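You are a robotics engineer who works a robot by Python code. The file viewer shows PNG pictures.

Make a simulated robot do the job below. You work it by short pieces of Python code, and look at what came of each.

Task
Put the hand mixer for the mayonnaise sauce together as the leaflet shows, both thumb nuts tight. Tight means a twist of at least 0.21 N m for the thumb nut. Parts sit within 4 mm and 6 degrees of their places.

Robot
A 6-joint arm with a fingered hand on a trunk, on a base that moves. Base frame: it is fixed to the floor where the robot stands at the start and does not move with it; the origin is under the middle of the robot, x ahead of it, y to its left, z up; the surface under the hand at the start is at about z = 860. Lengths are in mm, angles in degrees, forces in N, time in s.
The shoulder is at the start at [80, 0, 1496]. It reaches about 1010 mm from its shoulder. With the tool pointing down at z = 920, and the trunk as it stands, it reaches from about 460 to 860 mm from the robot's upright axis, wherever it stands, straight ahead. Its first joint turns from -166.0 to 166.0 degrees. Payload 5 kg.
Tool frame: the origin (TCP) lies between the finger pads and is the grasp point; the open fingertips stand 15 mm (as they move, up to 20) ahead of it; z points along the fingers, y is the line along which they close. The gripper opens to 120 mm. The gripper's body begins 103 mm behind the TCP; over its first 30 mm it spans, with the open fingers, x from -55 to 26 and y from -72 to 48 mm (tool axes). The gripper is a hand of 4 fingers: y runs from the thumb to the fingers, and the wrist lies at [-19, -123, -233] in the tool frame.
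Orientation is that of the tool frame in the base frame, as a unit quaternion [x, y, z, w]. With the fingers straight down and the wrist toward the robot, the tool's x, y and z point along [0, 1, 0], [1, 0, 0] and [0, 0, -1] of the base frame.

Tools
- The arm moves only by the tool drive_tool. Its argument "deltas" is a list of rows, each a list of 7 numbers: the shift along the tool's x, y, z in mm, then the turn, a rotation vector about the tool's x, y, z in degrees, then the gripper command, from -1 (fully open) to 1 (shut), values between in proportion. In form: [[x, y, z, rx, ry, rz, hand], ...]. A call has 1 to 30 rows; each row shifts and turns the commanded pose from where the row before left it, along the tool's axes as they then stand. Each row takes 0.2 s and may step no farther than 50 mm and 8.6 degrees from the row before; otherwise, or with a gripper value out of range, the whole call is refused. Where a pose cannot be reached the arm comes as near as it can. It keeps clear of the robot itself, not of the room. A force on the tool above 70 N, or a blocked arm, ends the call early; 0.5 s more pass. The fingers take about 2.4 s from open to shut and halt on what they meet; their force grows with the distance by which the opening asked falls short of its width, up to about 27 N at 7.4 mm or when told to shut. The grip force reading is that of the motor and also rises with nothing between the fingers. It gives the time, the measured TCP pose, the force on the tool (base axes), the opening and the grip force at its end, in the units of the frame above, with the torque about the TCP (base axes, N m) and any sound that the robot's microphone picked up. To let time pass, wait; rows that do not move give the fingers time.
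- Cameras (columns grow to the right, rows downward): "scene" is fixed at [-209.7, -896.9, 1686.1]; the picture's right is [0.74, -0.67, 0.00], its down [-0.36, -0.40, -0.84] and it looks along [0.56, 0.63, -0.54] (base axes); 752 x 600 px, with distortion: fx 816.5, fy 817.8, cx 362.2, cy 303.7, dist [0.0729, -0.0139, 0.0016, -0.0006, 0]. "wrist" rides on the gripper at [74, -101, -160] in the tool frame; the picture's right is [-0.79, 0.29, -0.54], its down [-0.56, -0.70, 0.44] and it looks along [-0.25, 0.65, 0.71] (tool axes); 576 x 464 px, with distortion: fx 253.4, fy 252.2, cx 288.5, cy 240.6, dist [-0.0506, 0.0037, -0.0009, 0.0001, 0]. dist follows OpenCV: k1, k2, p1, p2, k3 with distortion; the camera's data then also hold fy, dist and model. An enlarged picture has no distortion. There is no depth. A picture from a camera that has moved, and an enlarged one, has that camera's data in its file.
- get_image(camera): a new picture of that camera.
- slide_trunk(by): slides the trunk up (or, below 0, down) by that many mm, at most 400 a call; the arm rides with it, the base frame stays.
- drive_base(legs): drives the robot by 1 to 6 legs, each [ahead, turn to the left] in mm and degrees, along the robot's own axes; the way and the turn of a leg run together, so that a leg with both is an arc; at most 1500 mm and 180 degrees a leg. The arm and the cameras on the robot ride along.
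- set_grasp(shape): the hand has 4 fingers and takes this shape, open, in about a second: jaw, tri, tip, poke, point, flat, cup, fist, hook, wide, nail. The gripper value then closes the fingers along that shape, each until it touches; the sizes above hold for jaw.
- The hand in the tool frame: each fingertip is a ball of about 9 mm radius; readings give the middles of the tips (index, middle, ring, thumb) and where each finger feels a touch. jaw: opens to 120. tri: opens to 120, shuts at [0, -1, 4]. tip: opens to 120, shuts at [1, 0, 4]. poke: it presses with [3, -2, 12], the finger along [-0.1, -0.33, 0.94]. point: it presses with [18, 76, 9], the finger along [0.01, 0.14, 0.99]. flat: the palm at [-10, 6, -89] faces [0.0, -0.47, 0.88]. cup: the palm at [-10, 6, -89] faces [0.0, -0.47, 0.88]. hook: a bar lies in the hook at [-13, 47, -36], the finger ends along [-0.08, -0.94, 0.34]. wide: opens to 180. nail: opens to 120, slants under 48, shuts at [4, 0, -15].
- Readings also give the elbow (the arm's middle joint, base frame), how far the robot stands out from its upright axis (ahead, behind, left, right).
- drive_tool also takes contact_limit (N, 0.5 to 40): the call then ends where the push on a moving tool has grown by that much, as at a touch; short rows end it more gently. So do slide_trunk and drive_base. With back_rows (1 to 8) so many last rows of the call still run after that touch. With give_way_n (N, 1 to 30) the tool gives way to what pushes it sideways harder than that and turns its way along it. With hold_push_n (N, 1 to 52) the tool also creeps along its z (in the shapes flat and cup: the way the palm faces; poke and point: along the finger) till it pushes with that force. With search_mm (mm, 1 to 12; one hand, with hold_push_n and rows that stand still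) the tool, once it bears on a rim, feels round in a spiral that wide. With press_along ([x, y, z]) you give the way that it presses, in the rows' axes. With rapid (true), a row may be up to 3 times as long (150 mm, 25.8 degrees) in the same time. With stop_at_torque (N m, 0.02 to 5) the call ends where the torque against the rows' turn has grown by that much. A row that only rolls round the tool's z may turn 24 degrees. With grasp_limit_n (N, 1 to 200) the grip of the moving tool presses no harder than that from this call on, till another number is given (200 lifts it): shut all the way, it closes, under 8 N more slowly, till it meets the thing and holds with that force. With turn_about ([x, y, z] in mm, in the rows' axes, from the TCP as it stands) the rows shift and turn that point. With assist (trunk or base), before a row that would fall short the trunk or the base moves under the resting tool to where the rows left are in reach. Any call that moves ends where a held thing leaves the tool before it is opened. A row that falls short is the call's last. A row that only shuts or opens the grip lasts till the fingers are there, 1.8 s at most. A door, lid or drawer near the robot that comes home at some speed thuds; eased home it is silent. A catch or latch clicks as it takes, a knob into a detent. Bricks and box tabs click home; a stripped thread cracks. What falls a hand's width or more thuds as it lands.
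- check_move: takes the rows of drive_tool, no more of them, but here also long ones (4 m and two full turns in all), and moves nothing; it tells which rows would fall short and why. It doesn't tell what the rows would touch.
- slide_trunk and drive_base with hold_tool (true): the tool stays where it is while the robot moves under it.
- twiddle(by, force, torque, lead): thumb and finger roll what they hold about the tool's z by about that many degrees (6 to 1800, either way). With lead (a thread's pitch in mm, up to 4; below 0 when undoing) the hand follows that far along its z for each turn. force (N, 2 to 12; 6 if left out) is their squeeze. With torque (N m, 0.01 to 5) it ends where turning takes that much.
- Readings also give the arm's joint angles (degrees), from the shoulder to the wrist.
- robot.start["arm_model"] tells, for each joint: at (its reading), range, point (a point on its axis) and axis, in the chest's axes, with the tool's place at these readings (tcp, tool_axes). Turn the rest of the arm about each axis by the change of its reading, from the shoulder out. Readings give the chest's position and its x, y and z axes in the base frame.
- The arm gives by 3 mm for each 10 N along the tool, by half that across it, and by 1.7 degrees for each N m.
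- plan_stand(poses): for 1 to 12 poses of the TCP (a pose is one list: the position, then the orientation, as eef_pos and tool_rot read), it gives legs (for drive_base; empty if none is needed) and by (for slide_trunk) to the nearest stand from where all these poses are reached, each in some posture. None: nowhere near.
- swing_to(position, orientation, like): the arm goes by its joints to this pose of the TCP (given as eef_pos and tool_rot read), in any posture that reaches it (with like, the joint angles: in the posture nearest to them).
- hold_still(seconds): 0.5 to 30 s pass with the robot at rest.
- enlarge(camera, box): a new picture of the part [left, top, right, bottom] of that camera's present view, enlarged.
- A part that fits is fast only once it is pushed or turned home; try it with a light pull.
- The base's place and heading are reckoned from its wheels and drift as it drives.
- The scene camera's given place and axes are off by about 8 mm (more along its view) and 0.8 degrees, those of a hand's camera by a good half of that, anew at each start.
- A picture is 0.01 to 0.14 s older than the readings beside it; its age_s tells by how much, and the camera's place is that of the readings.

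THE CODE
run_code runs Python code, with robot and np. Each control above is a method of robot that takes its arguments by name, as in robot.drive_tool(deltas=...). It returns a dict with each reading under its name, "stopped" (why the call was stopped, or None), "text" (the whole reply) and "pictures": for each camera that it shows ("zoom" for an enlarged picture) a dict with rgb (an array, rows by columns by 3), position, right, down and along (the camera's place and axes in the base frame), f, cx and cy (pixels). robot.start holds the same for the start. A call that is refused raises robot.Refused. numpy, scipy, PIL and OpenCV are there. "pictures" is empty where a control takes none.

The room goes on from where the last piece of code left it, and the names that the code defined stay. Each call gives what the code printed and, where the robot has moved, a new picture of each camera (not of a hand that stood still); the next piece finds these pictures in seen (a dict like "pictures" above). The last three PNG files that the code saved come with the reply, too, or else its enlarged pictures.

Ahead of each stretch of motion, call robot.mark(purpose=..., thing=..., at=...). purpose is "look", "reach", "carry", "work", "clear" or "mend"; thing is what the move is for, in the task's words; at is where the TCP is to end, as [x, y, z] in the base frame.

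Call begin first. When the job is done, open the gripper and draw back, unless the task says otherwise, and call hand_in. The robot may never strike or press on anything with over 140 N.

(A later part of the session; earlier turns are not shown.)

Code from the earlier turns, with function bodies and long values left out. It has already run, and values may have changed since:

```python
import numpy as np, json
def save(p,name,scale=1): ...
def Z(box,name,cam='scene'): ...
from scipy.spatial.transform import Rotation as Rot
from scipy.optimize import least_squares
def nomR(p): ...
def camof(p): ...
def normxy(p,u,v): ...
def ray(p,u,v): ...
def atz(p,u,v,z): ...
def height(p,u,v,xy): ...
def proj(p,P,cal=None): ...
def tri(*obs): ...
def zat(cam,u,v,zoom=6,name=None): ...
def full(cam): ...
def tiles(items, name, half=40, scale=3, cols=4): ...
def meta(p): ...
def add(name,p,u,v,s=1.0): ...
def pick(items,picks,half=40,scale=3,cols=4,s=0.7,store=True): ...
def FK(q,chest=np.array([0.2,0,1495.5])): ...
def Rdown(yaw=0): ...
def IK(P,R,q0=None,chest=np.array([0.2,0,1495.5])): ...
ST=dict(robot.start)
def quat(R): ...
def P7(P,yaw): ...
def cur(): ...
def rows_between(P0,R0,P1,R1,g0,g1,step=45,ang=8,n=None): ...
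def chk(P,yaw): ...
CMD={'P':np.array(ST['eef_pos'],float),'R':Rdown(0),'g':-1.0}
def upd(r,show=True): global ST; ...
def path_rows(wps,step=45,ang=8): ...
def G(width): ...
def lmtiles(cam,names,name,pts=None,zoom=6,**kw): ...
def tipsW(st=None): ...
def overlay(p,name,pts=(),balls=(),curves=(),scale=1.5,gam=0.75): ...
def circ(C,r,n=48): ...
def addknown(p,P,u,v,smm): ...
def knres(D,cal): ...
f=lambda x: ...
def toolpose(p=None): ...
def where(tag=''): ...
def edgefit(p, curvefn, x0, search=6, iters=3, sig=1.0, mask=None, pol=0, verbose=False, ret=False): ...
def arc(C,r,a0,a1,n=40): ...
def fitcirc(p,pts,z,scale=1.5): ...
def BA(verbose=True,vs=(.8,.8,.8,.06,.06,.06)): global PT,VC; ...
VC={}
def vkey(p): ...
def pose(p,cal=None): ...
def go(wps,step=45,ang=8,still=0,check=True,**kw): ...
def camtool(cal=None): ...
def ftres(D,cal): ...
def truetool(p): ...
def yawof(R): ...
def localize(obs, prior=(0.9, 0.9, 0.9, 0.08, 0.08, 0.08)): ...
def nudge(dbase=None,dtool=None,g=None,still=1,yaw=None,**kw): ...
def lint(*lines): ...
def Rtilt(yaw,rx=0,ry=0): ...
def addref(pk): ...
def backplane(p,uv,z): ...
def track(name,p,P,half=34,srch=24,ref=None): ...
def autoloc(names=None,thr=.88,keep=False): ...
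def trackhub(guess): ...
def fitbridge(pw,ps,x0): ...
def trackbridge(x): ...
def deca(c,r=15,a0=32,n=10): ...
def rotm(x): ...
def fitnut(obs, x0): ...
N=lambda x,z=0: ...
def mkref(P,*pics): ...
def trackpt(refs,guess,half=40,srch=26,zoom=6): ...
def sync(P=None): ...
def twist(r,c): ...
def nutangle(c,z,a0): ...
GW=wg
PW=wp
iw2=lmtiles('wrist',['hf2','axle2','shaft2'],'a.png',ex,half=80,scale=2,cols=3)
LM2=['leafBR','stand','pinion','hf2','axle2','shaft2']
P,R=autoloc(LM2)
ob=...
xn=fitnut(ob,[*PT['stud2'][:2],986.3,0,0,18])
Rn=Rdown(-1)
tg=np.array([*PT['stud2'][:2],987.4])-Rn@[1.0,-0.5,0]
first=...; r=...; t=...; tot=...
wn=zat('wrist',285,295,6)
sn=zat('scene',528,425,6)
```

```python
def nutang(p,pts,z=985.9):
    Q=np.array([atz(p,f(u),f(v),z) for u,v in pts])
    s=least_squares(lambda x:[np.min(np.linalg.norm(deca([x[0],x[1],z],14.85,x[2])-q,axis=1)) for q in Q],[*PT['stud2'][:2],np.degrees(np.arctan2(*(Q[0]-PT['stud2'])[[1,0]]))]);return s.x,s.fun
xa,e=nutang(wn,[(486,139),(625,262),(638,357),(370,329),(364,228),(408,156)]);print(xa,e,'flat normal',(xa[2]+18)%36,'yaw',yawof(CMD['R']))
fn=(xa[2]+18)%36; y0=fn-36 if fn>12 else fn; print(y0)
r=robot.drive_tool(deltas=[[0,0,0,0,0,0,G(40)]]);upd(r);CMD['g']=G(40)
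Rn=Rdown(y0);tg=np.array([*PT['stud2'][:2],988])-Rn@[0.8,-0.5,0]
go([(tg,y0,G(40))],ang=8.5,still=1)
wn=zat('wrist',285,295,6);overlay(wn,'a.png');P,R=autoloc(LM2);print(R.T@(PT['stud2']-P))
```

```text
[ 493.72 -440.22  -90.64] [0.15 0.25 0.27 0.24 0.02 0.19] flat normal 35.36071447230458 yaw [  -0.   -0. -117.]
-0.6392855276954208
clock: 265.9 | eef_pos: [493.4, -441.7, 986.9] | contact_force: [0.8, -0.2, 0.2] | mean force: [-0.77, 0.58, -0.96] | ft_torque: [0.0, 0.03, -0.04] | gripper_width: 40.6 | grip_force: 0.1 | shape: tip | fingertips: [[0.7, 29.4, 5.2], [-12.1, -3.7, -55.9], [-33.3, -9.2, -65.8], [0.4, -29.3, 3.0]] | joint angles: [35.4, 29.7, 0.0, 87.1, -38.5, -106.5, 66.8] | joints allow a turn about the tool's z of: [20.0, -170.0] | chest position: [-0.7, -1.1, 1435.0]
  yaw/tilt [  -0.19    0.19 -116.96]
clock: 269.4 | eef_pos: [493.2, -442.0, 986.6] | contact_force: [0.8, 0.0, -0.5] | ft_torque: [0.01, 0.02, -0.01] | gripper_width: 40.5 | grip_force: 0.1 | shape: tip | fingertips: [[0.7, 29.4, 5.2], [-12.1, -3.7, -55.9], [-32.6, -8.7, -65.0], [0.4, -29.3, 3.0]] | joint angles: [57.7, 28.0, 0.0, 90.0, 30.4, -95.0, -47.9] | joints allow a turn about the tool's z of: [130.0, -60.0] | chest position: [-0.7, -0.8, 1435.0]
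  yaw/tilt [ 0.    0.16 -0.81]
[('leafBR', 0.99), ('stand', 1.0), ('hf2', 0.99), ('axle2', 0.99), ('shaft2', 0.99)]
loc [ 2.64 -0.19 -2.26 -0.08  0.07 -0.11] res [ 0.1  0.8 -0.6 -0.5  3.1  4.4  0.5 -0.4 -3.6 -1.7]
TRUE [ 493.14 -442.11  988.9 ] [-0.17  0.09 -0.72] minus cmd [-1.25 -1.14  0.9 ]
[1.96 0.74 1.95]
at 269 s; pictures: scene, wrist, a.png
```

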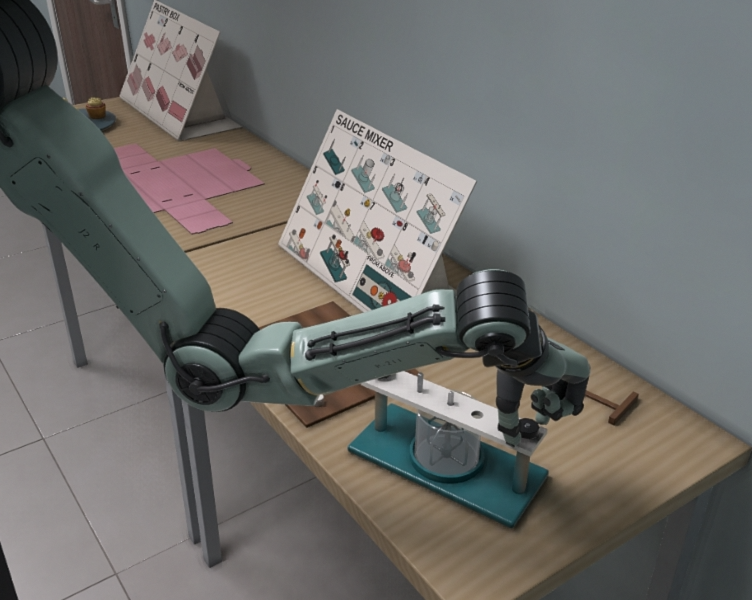

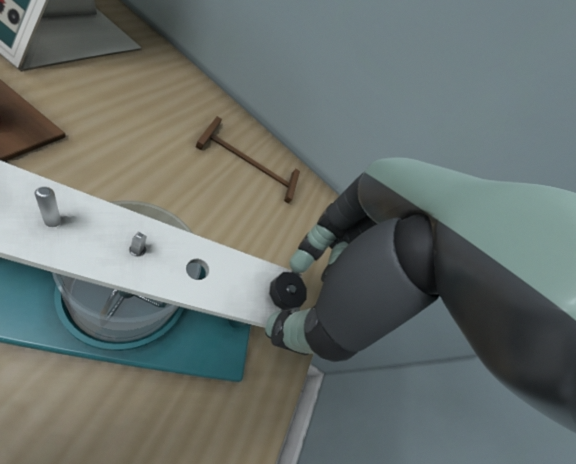

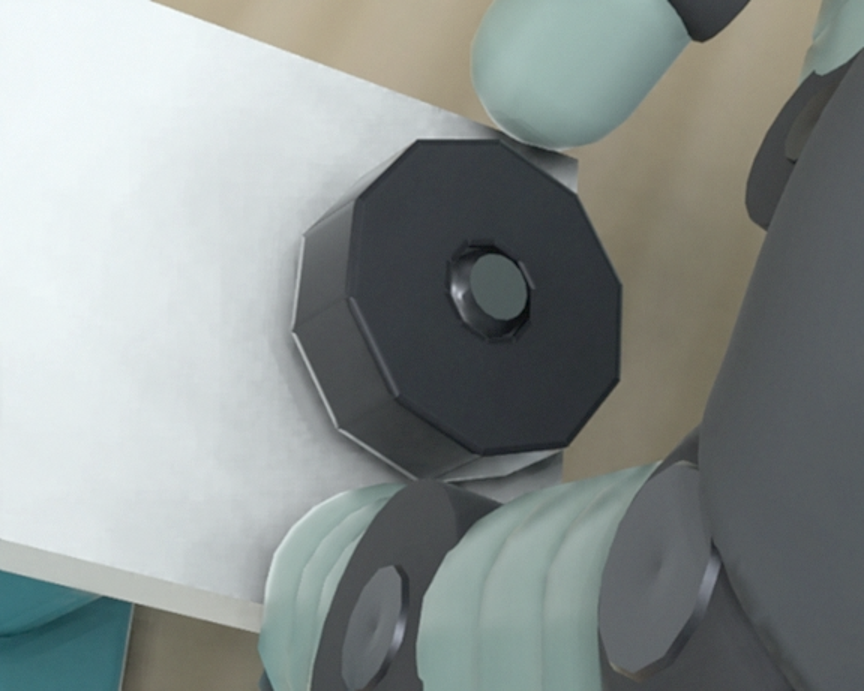

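```python
VC.pop(vkey(wn),None)
r=robot.drive_tool(deltas=[[0,0,0,0,0,0,1.0]],grasp_limit_n=200);upd(r);CMD['g']=1.
def turn(a,n=1,still=1):
    r=robot.drive_tool(deltas=[[0,0,0,0,0,a,1.0]]*n+[[0,0,0,0,0,0,1.0]]*still);upd(r,False);CMD['R']=CMD['R']@Rot.from_euler('z',a*n,degrees=True).as_matrix()
    t=twist(r,PT['stud2']);print(yawof(CMD['R'])[2].round(),r['eef_pos'],r['contact_force'],r['gripper_width'],r['fingertips'][0],r['fingertips'][3],t,r['stopped'],[l for l in r['text'].split('\n') if 'sound' in l or 'hear' in l]);return t
t=turn(6,8);tot=48;hist=[t]
while np.mean(hist[-2:])<0.275 and tot<115:
    n=3 if t<0.22 else 2
    t=turn(5,n);tot+=5*n;hist.append(t)
    if ST['stopped'] or ST['gripper_width']<17 or t>.33: break
wn=zat('wrist',285,295,6);overlay(wn,'b.png');sn=zat('scene',528,425,6);overlay(sn,'c.png')
```

```text
clock: 270.9 | eef_pos: [494.7, -441.2, 986.2] | contact_force: [1.7, -0.1, -0.4] | mean force: [0.84, -0.46, 0.2] | ft_torque: [0.04, -0.04, 0.07] | gripper_width: 23.8 | grip_force: 26.5 | shape: tip | fingertips: [[1.1, 20.2, 4.7], [-10.3, -4.0, -62.6], [-33.0, -7.5, -70.7], [-1.4, -22.1, 3.3]] | touch: [[1.0, 14.6, 4.9], -, -, [0.7, -16.1, 2.9]] | joint angles: [57.7, 28.0, 0.0, 90.0, 30.5, -94.9, -48.0] | joints allow a turn about the tool's z of: [130.0, -60.0] | chest position: [-0.4, -1.1, 1435.0]
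  yaw/tilt [ 0.16  0.   -0.81]
-49.0 [492.2, -441.2, 987.0] [-2.1, -0.5, 0.0] 22.4 [2.1, 19.1, 4.9] [-1.8, -21.2, 2.4] 0.159 None []
-64.0 [492.4, -440.9, 987.1] [-2.1, -0.5, 0.0] 22.1 [1.5, 18.3, 3.7] [0.3, -22.3, 2.9] 0.229 None []
-74.0 [491.9, -440.7, 987.1] [-1.4, -0.1, -0.3] 22.1 [1.3, 17.5, 4.9] [1.0, -21.6, 2.6] 0.309 None []
-84.0 [493.0, -440.3, 986.1] [-2.8, -1.7, -0.2] 22.2 [1.5, 18.8, 5.5] [-0.1, -21.9, 2.9] 0.291 None []
at 276 s; pictures: scene, wrist, b.png, c.png
```

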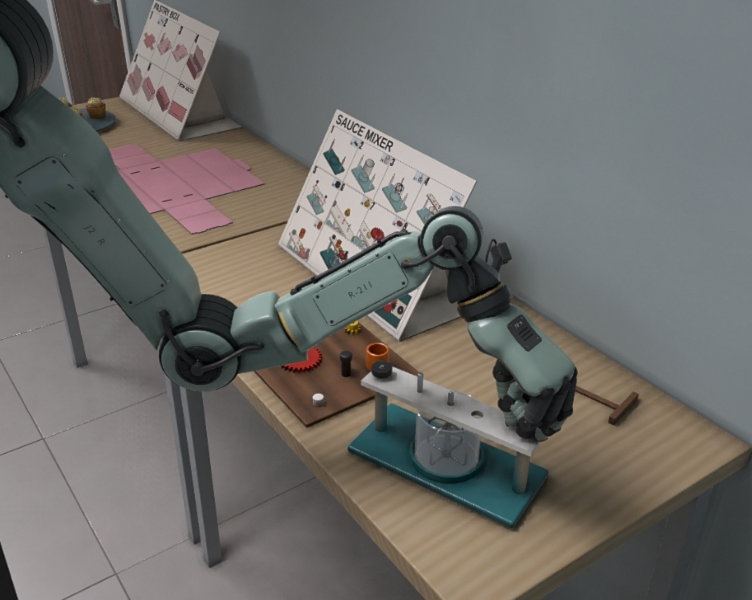

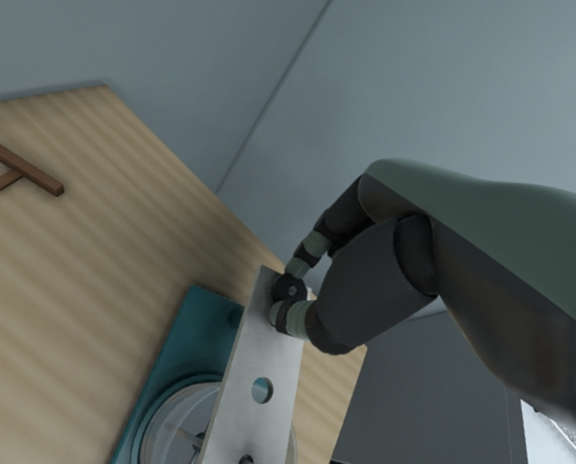

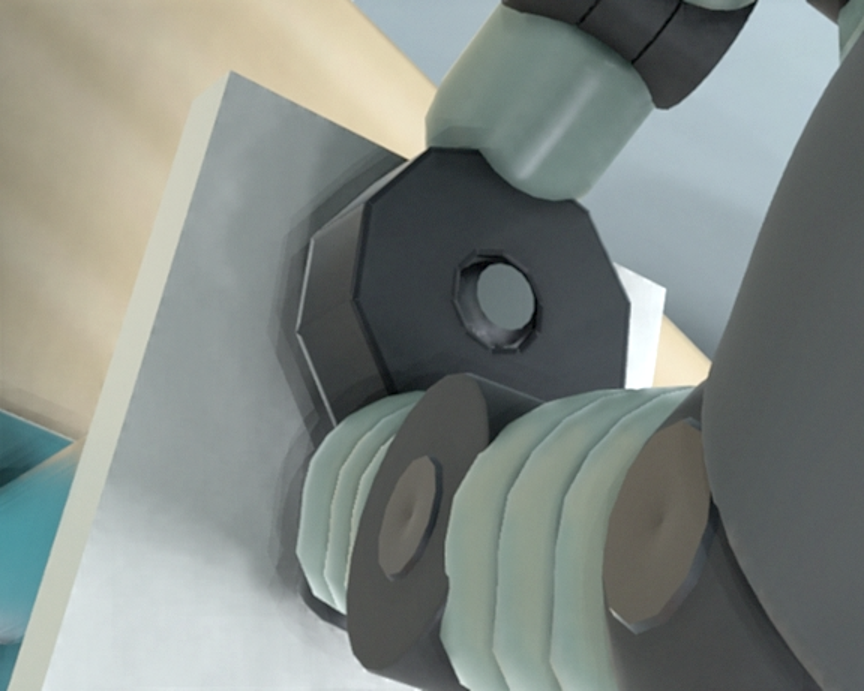

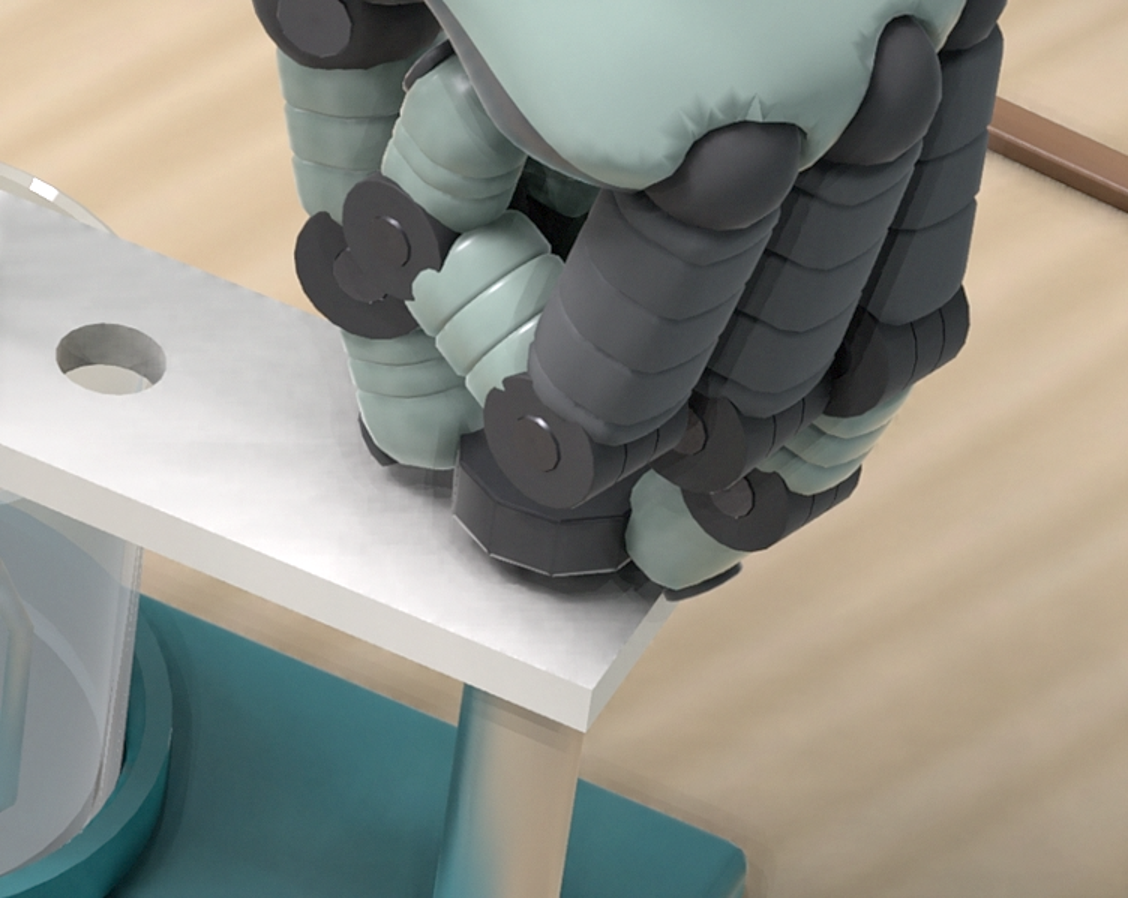

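```python
pc=PT['pinion']
Q=np.array([atz(PW,f(u),f(v),pc[2]) for u,v in[(436,268),(499,290),(489,348),(424,323)]]);c=Q.mean(0)
def sqang(Q):
    c=Q.mean(0);a=np.degrees(np.arctan2(*(Q-c)[:,[1,0]].T));return (np.degrees(np.angle(np.exp(4j*np.radians(a)).mean()))/4+45)%90,np.linalg.norm(Q-c,axis=1)*2**.5
print('pinion square normal',sqang(Q),c)
pq=pick(iw2,dict(a=(744,182),b=(813,127),c=(890,186),d=(821,240)),half=80,scale=2,cols=3,store=False)
Q2=np.array([atz(*pq[k],988.4) for k in 'abcd']);print('shaft',sqang(Q2),Q2.mean(0))
print('hub',fitcirc(PW,[(366,280),(440,223),(520,262),(550,330),(520,388),(470,400),(395,360)],885.5))
for z in(875,876,877):
    T_=np.array([atz(PW,f(u),f(v),z) for u,v in[(329,237),(279,297),(443,489),(519,465),(556,401),(403,222)]]);print(z,np.linalg.norm((T_-pc)[:,:2],axis=1),np.degrees(np.arctan2(*(T_-pc)[:,[1,0]].T))%36)
T_=np.array([atz(PW,f(u),f(v),868) for u,v in[(252,341),(259,423),(320,493),(407,522),(483,499)]]);print('low',np.linalg.norm((T_-pc)[:,:2],axis=1),np.degrees(np.arctan2(*(T_-pc)[:,[1,0]].T))%36)
tips=[(519,30),(583,28),(641,39),(690,60),(733,91),(765,129),(786,176),(795,228),(794,287),(779,350),(750,415),(707,480),(648,542),(578,596),(497,639),(411,664),(326,670),(246,656),(178,616),(132,558),(108,485),(110,404),(134,323),(178,245),(238,174),(305,117),(376,74),(448,46)]
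gc=PT['gear'];print(len(tips))
for z in(875,876,877):
    T_=np.array([atz(GW,f(u),f(v),z) for u,v in tips]);a=np.arctan2(*(T_-gc)[:,[1,0]].T);print(z,fitcirc(GW,tips,z),np.degrees(np.angle(np.exp(28j*a).mean()))/28,abs(np.exp(28j*a).mean()))
print(gc,'crank',np.linalg.norm((PT['crank']-gc)[:2]),np.degrees(np.arctan2(*(PT['crank']-gc)[[1,0]])))
print('gear hub',fitcirc(GW,[(423,320),(455,255),(530,224),(592,270),(560,345),(480,381)],887.5))
```

```text
pinion square normal (np.float64(28.393006963335417), array([6.4 , 6.52, 6.63, 6.42])) [580.66  -3.37 885.88]
shaft (np.float64(3.842254566459893), array([5.55, 5.61, 5.62, 5.52])) [ 465.85 -333.63  988.4 ]
hub (array([580.47,  -3.4 ,   9.28]), np.float64(0.17))
875 [14.82 14.47 13.96 14.47 14.86 15.21] [ 5.24  5.37 13.61 13.52 12.52  8.89]
876 [14.56 14.64 14.37 14.5  14.48 14.61] [ 7.83  7.91 11.64 10.83 10.1  10.67]
877 [14.33 14.83 14.8  14.57 14.13 14.04] [10.51 10.38  9.79  8.16  7.54 12.59]
low [14.43 14.58 14.44 14.49 14.49] [10.84 10.04  9.75  9.77  8.96]
28
875 (array([458.51,  -9.56,  37.43]), np.float64(0.17)) -2.753416349123427 0.9945039587701991
876 (array([458.49,  -9.58,  37.22]), np.float64(0.16)) -2.7534123659063057 0.9941507667754775
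877 (array([458.47,  -9.59,  37.02]), np.float64(0.16)) -2.753419945126972 0.9936424900244211
[458.46  -9.44 887.89] crank 25.872939531373994 113.26844991078094
gear hub (array([458.55,  -9.49,   8.85]), np.float64(0.16))
at 276 s; pictures: none, as the robot has not moved
```

```python
robot.mark(purpose='clear',thing='thumb nut',at=[495,-440,1015])
r=robot.drive_tool(deltas=[[0,0,0,0,0,0,G(42)]]);upd(r);CMD['g']=G(42)
robot.mark(purpose='reach',thing='small gear',at=[580.5,-3.4,887])
pc=np.array([580.5,-3.4,885.9])
go([((495,-440,1014),-80,G(42),26),((540,-370,1025),-52,G(40),40),((570,-90,990),15,G(36),40),((578,-15,935),27,G(36),32),((580.5,-3.4,904),28.4,G(36),17)],still=1,ang=8.4)
iw=lmtiles('wrist',['leafBR','pinion','gear','crank','leafBL','leafTR'],'a.png',half=80,scale=2,cols=3)
wp=zat('wrist',270,300,6);overlay(wp,'b.png',pts=[pc])
sn=zat('scene',528,425,6);overlay(sn,'c.png')
```

```text
clock: 277.1 | eef_pos: [493.2, -440.3, 987.4] | contact_force: [0.2, -0.8, -0.5] | mean force: [-0.33, -0.04, -0.79] | ft_torque: [-0.01, -0.03, 0.0] | gripper_width: 44.2 | grip_force: 0.0 | shape: tip | fingertips: [[0.2, 30.6, 4.3], [-11.0, -4.1, -57.2], [-32.7, -8.7, -66.3], [-0.2, -32.2, 3.0]] | joint angles: [40.2, 22.2, 0.0, 99.8, -24.3, -93.2, 35.8] | joints allow a turn about the tool's z of: [50.0, -140.0] | chest position: [-0.7, -1.1, 1435.0]
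  yaw/tilt [  0.35   0.18 -83.7 ]
clock: 281.4 | eef_pos: [582.3, -2.8, 902.5] | contact_force: [0.5, -0.8, 0.1] | ft_torque: [0.02, -0.01, -0.01] | gripper_width: 37.0 | grip_force: 0.1 | shape: tip | fingertips: [[1.0, 28.0, 5.2], [-11.1, -3.5, -56.3], [-32.5, -7.8, -64.7], [0.1, -29.3, 2.6]] | joint angles: [11.1, 6.5, 0.0, 107.3, 22.7, -84.2, -35.5] | joints allow a turn about the tool's z of: [120.0, -70.0] | chest position: [-0.7, -0.7, 1435.0]
  yaw/tilt [ 0.25  0.25 28.15]
outside leafTR
at 281 s; pictures: scene, wrist, a.png, b.png, c.png
```

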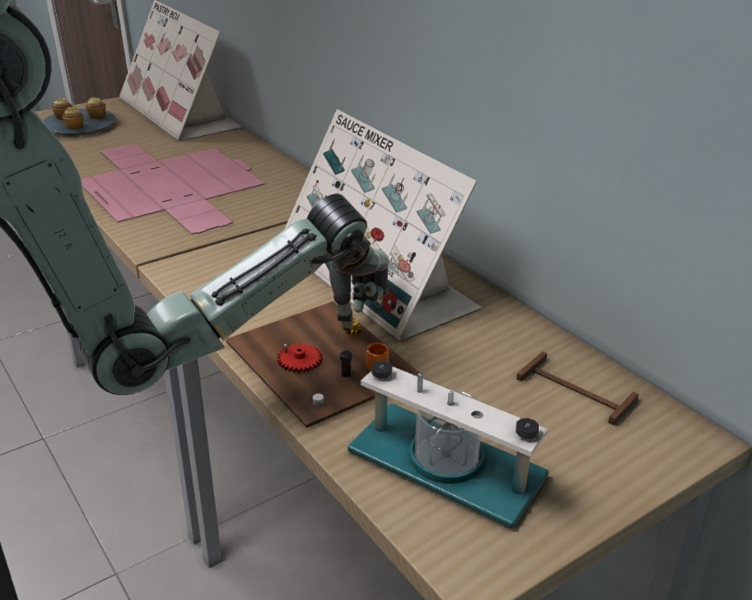

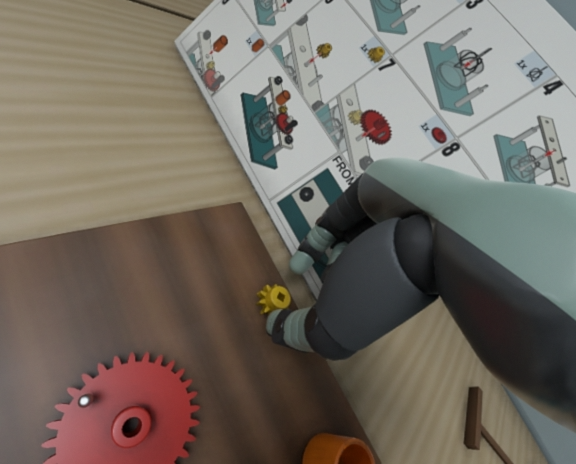

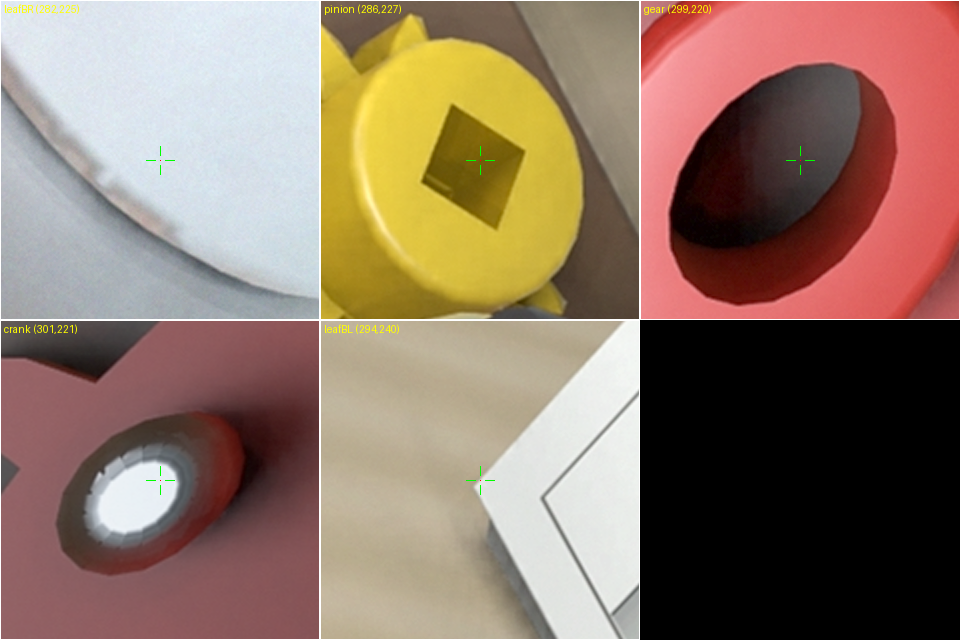

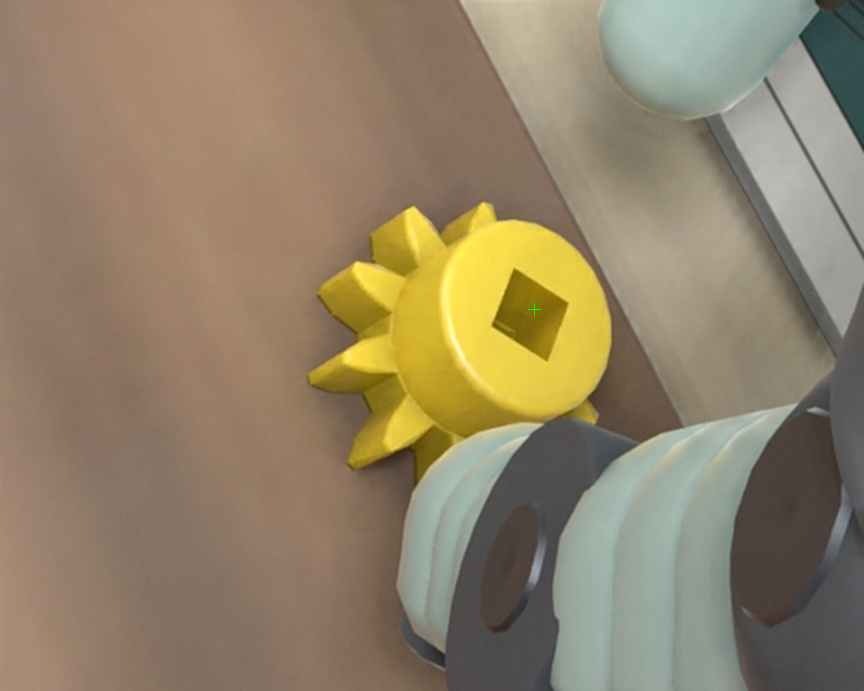

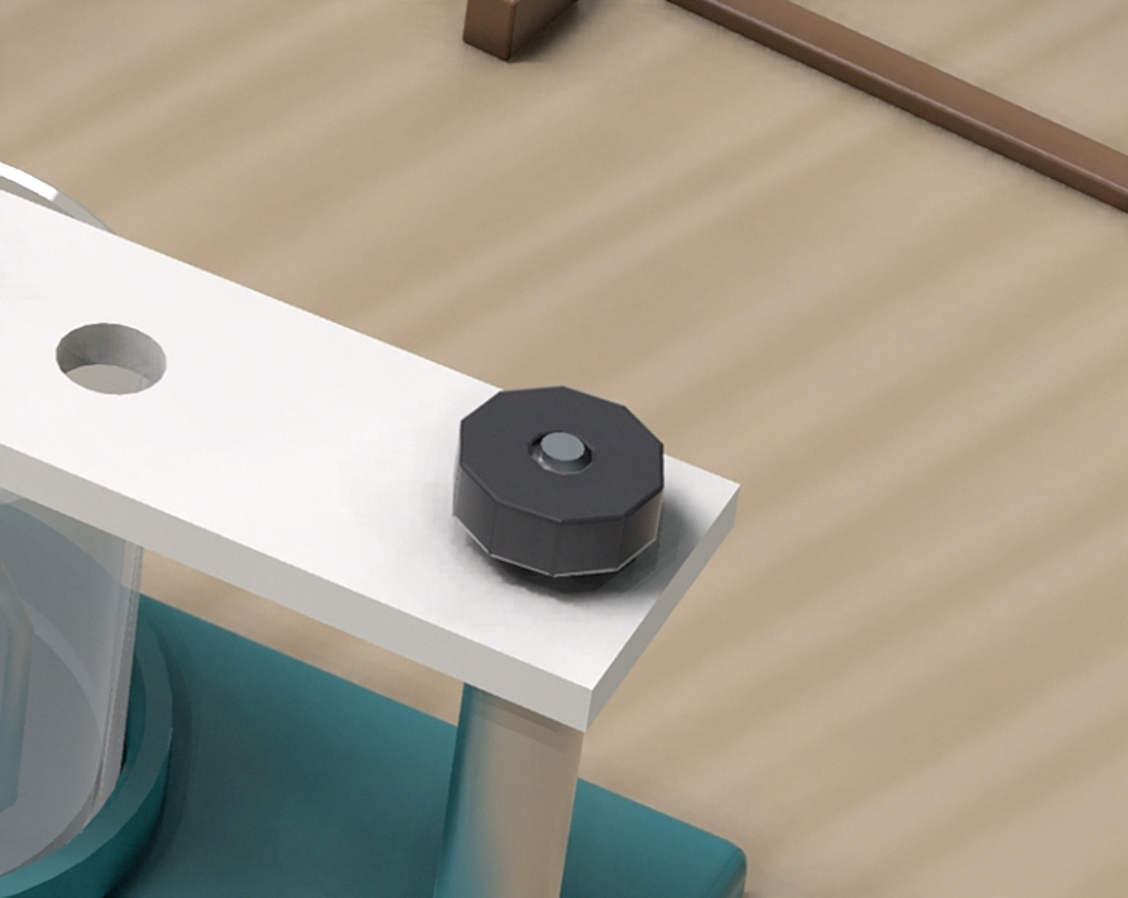

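```python
pk=pick(iw,dict(pinion=(474,167),gear=(783,184),crank=(138,497),leafBL=(473,487)),half=80,scale=2,cols=3,store=False);addref(pk)
P,R=localize([(*pk[k],PT[k]) for k in pk]);pt=R.T@(PT['pinion']-P);print(P,yawof(R),pt)
nudge(dtool=[pt[0]-0.7,pt[1]+0.3,pt[2]-1.0],g=G(32))
P,R=autoloc(['pinion','gear','crank','leafBL'],thr=.8);pt=R.T@(PT['pinion']-P);print('pinion in tool',pt)
wp=zat('wrist',285,292,6);overlay(wp,'b.png',pts=[PT['pinion']])
```

```text
loc [0.36 0.04 0.6  0.12 0.02 0.07] res [ 0.2  0.7 -0.2 -2.4  0.   1.4  0.1 -0.4]
[581.85  -3.23 903.27] [ 0.29 -0.03 28.09] [ 0.46 -1.27 17.39]
clock: 282.0 | eef_pos: [580.6, -3.0, 888.4] | contact_force: [-0.2, 0.5, 0.0] | ft_torque: [0.05, -0.07, 0.0] | gripper_width: 32.1 | grip_force: 0.1 | shape: tip | fingertips: [[0.9, 23.9, 5.5], [-12.0, -4.3, -56.4], [-32.9, -7.7, -66.0], [0.0, -23.5, 2.7]] | joint angles: [11.1, 5.7, 0.0, 105.5, 22.8, -81.8, -36.5] | joints allow a turn about the tool's z of: [120.0, -70.0] | chest position: [-0.7, -0.9, 1435.0]
  yaw/tilt [ 0.33  0.16 28.15]
[('pinion', 0.99), ('gear', 1.0), ('crank', 1.0), ('leafBL', 0.99)]
loc [-0.3   0.67 -0.27  0.   -0.02  0.01] res [-0.5  0.   2.2 -1.4 -1.7  1.3  0.5  0. ]
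TRUE [580.99  -3.24 887.63] [ 0.31 -0.02 28.12] minus cmd [1.23 0.84 0.02]
pinion in tool [ 0.13 -0.48  1.75]
at 282 s; pictures: scene, wrist, b.png
```

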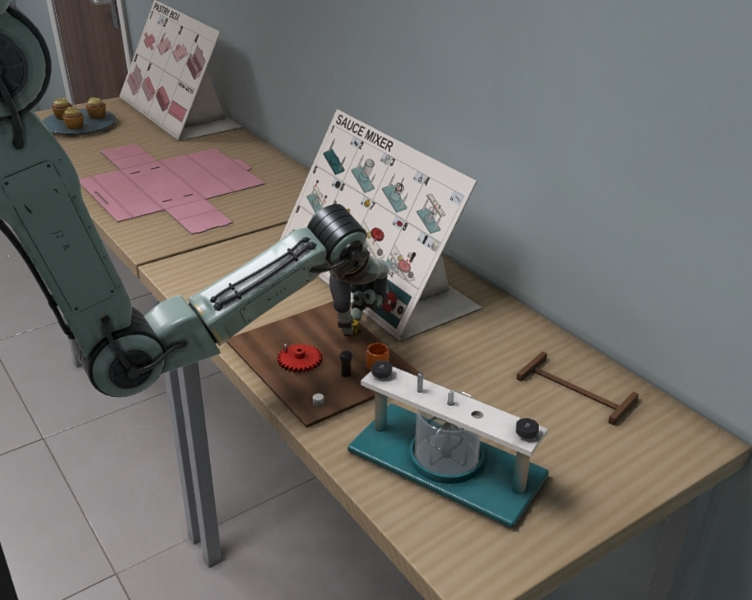

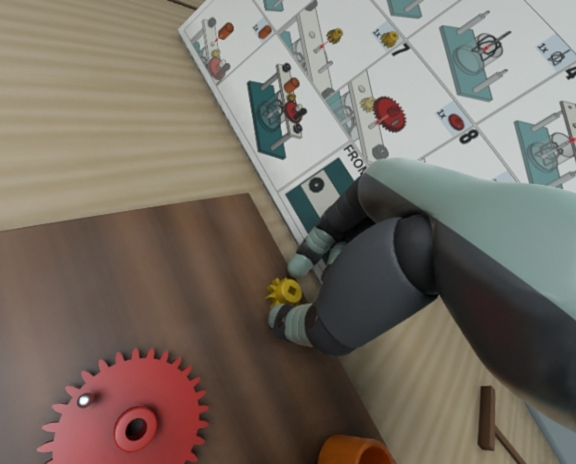

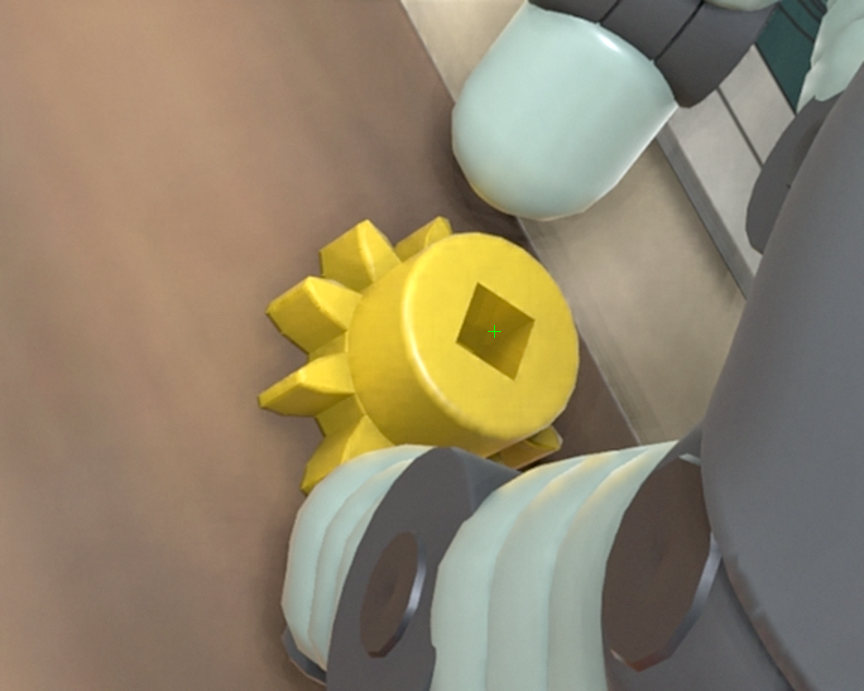

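```python
g=CMD['g']
r=robot.drive_tool(deltas=[[-0.3,0,1.3,0,0,0,g],[0,0,0,0,0,0,1.0]],grasp_limit_n=6);upd(r);CMD['g']=1.0;CMD['P']=CMD['P']+CMD['R']@[-.3,0,1.3]
wp=zat('wrist',285,292,6);overlay(wp,'b.png',pts=[PT['pinion']])
sp_=zat('scene',353,322,6);overlay(sp_,'c.png',pts=[PT['pinion']])
```

```text
clock: 283.7 | eef_pos: [581.1, -3.5, 888.2] | contact_force: [0.5, 0.6, 1.1] | ft_torque: [-0.01, -0.01, -0.01] | gripper_width: 17.9 | grip_force: 3.6 | shape: tip | fingertips: [[1.8, 14.2, 4.3], [-11.2, -4.7, -60.7], [-32.8, -8.1, -70.9], [-0.2, -19.5, 2.8]] | touch: [[1.9, 9.0, 5.3], -, -, [1.9, -10.4, 3.6]] | joint angles: [11.2, 5.6, 0.0, 105.4, 22.9, -81.6, -36.7] | joints allow a turn about the tool's z of: [120.0, -70.0] | chest position: [-0.8, -0.9, 1435.0]
  yaw/tilt [ 0.33  0.16 28.15]
at 284 s; pictures: scene, wrist, b.png, c.png
```

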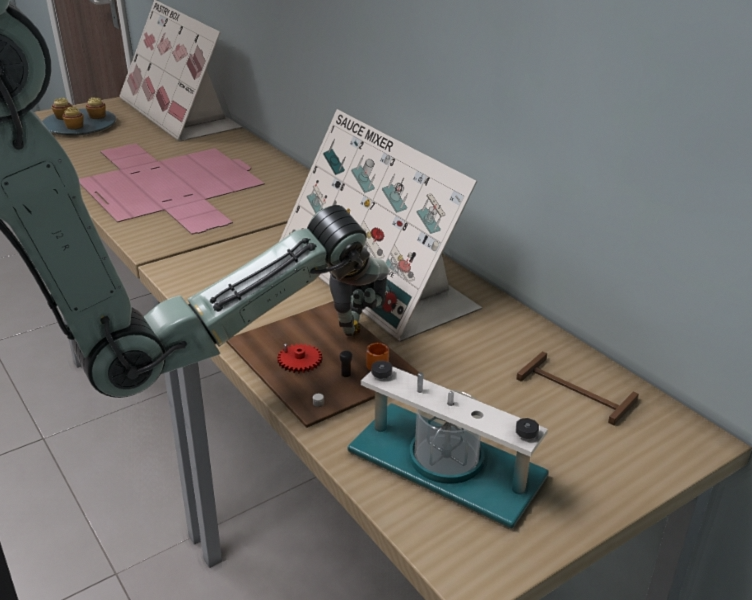

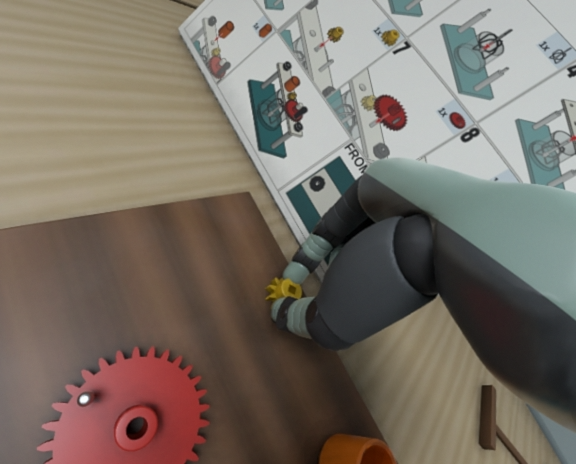

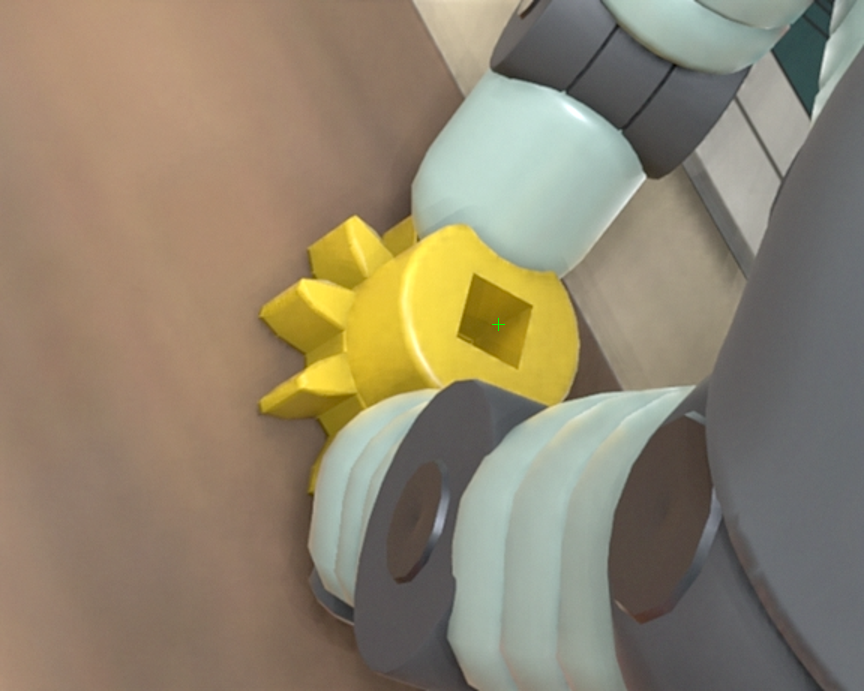

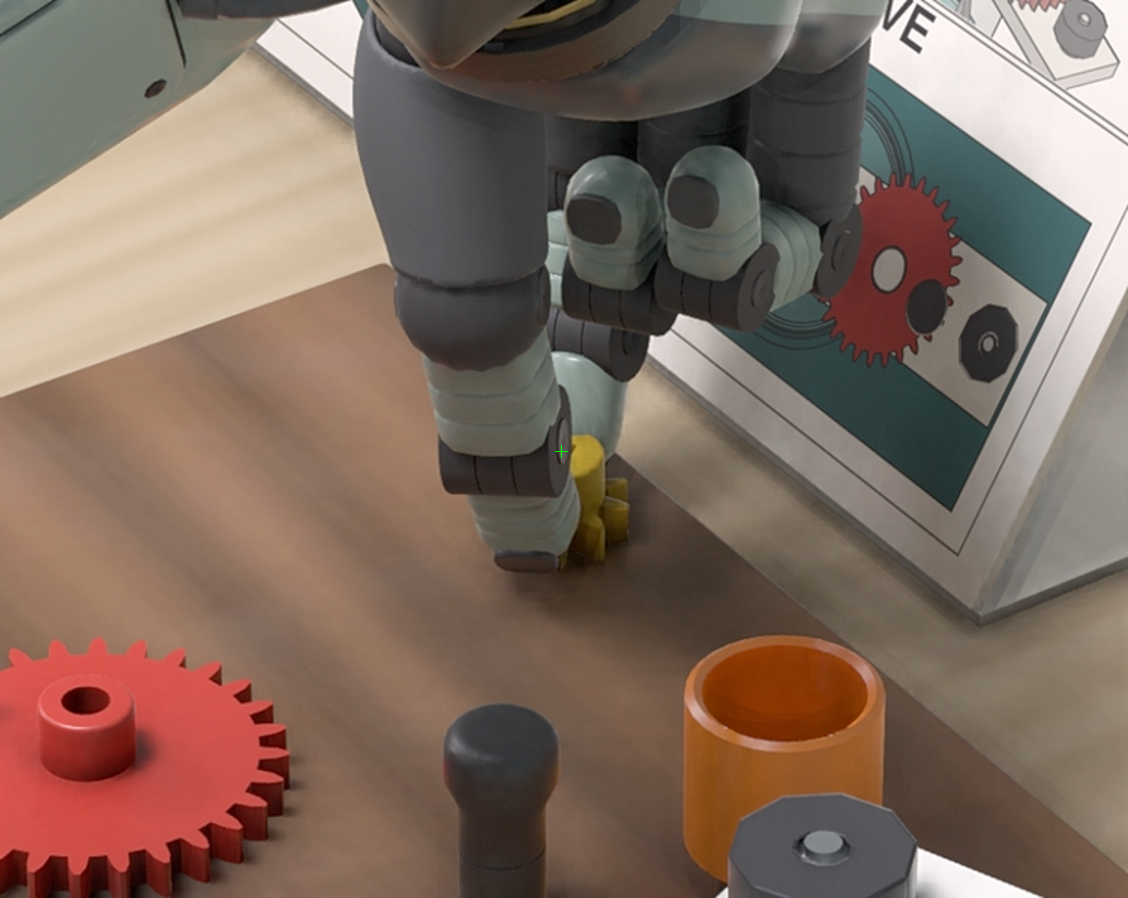

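```python
robot.mark(purpose='carry',thing='small gear',at=[465.8,-333.6,990])
p0=CMD['P'].copy();sh=PT['shaft2']
go([(p0+[0,0,16],None,None,8),(p0+[-3,-6,62],26,None,24),((560,-110,1005),18,None,38),((510,-300,1028),5,None,40),((468,-332,1026),1,None,22),((465.3,-332.5,1016),1,None,5)],still=1)
iw=lmtiles('wrist',['leafBR','stand','gear','crank','stud1','stud2','axle2','hf2','Bk1','Bk2'],'a.png',half=50,scale=2,cols=5)
wp=zat('wrist',280,295,6);overlay(wp,'b.png',pts=[sh])
sp_=zat('scene',452,385,6);overlay(sp_,'c.png',pts=[sh])
```

```text
clock: 287.8 | eef_pos: [464.3, -332.9, 1015.6] | contact_force: [0.2, 0.6, -1.0] | ft_torque: [-0.01, -0.01, 0.0] | gripper_width: 13.4 | grip_force: 2.9 | shape: tip | fingertips: [[1.6, 14.2, 4.9], [-11.0, -4.4, -63.3], [-32.7, -6.6, -71.6], [0.2, -17.8, 3.4]] | touch: [[1.1, 8.6, 4.7], -, -, [0.6, -9.7, 4.0]] | joint angles: [53.5, 17.2, 0.0, 113.1, 30.4, -104.8, -39.6] | joints allow a turn about the tool's z of: [100.0, -30.0] | chest position: [-0.9, -1.4, 1435.0]
  yaw/tilt [0.32 0.16 0.81]
outside gear
outside crank
at 288 s; pictures: scene, wrist, a.png, b.png, c.png
```

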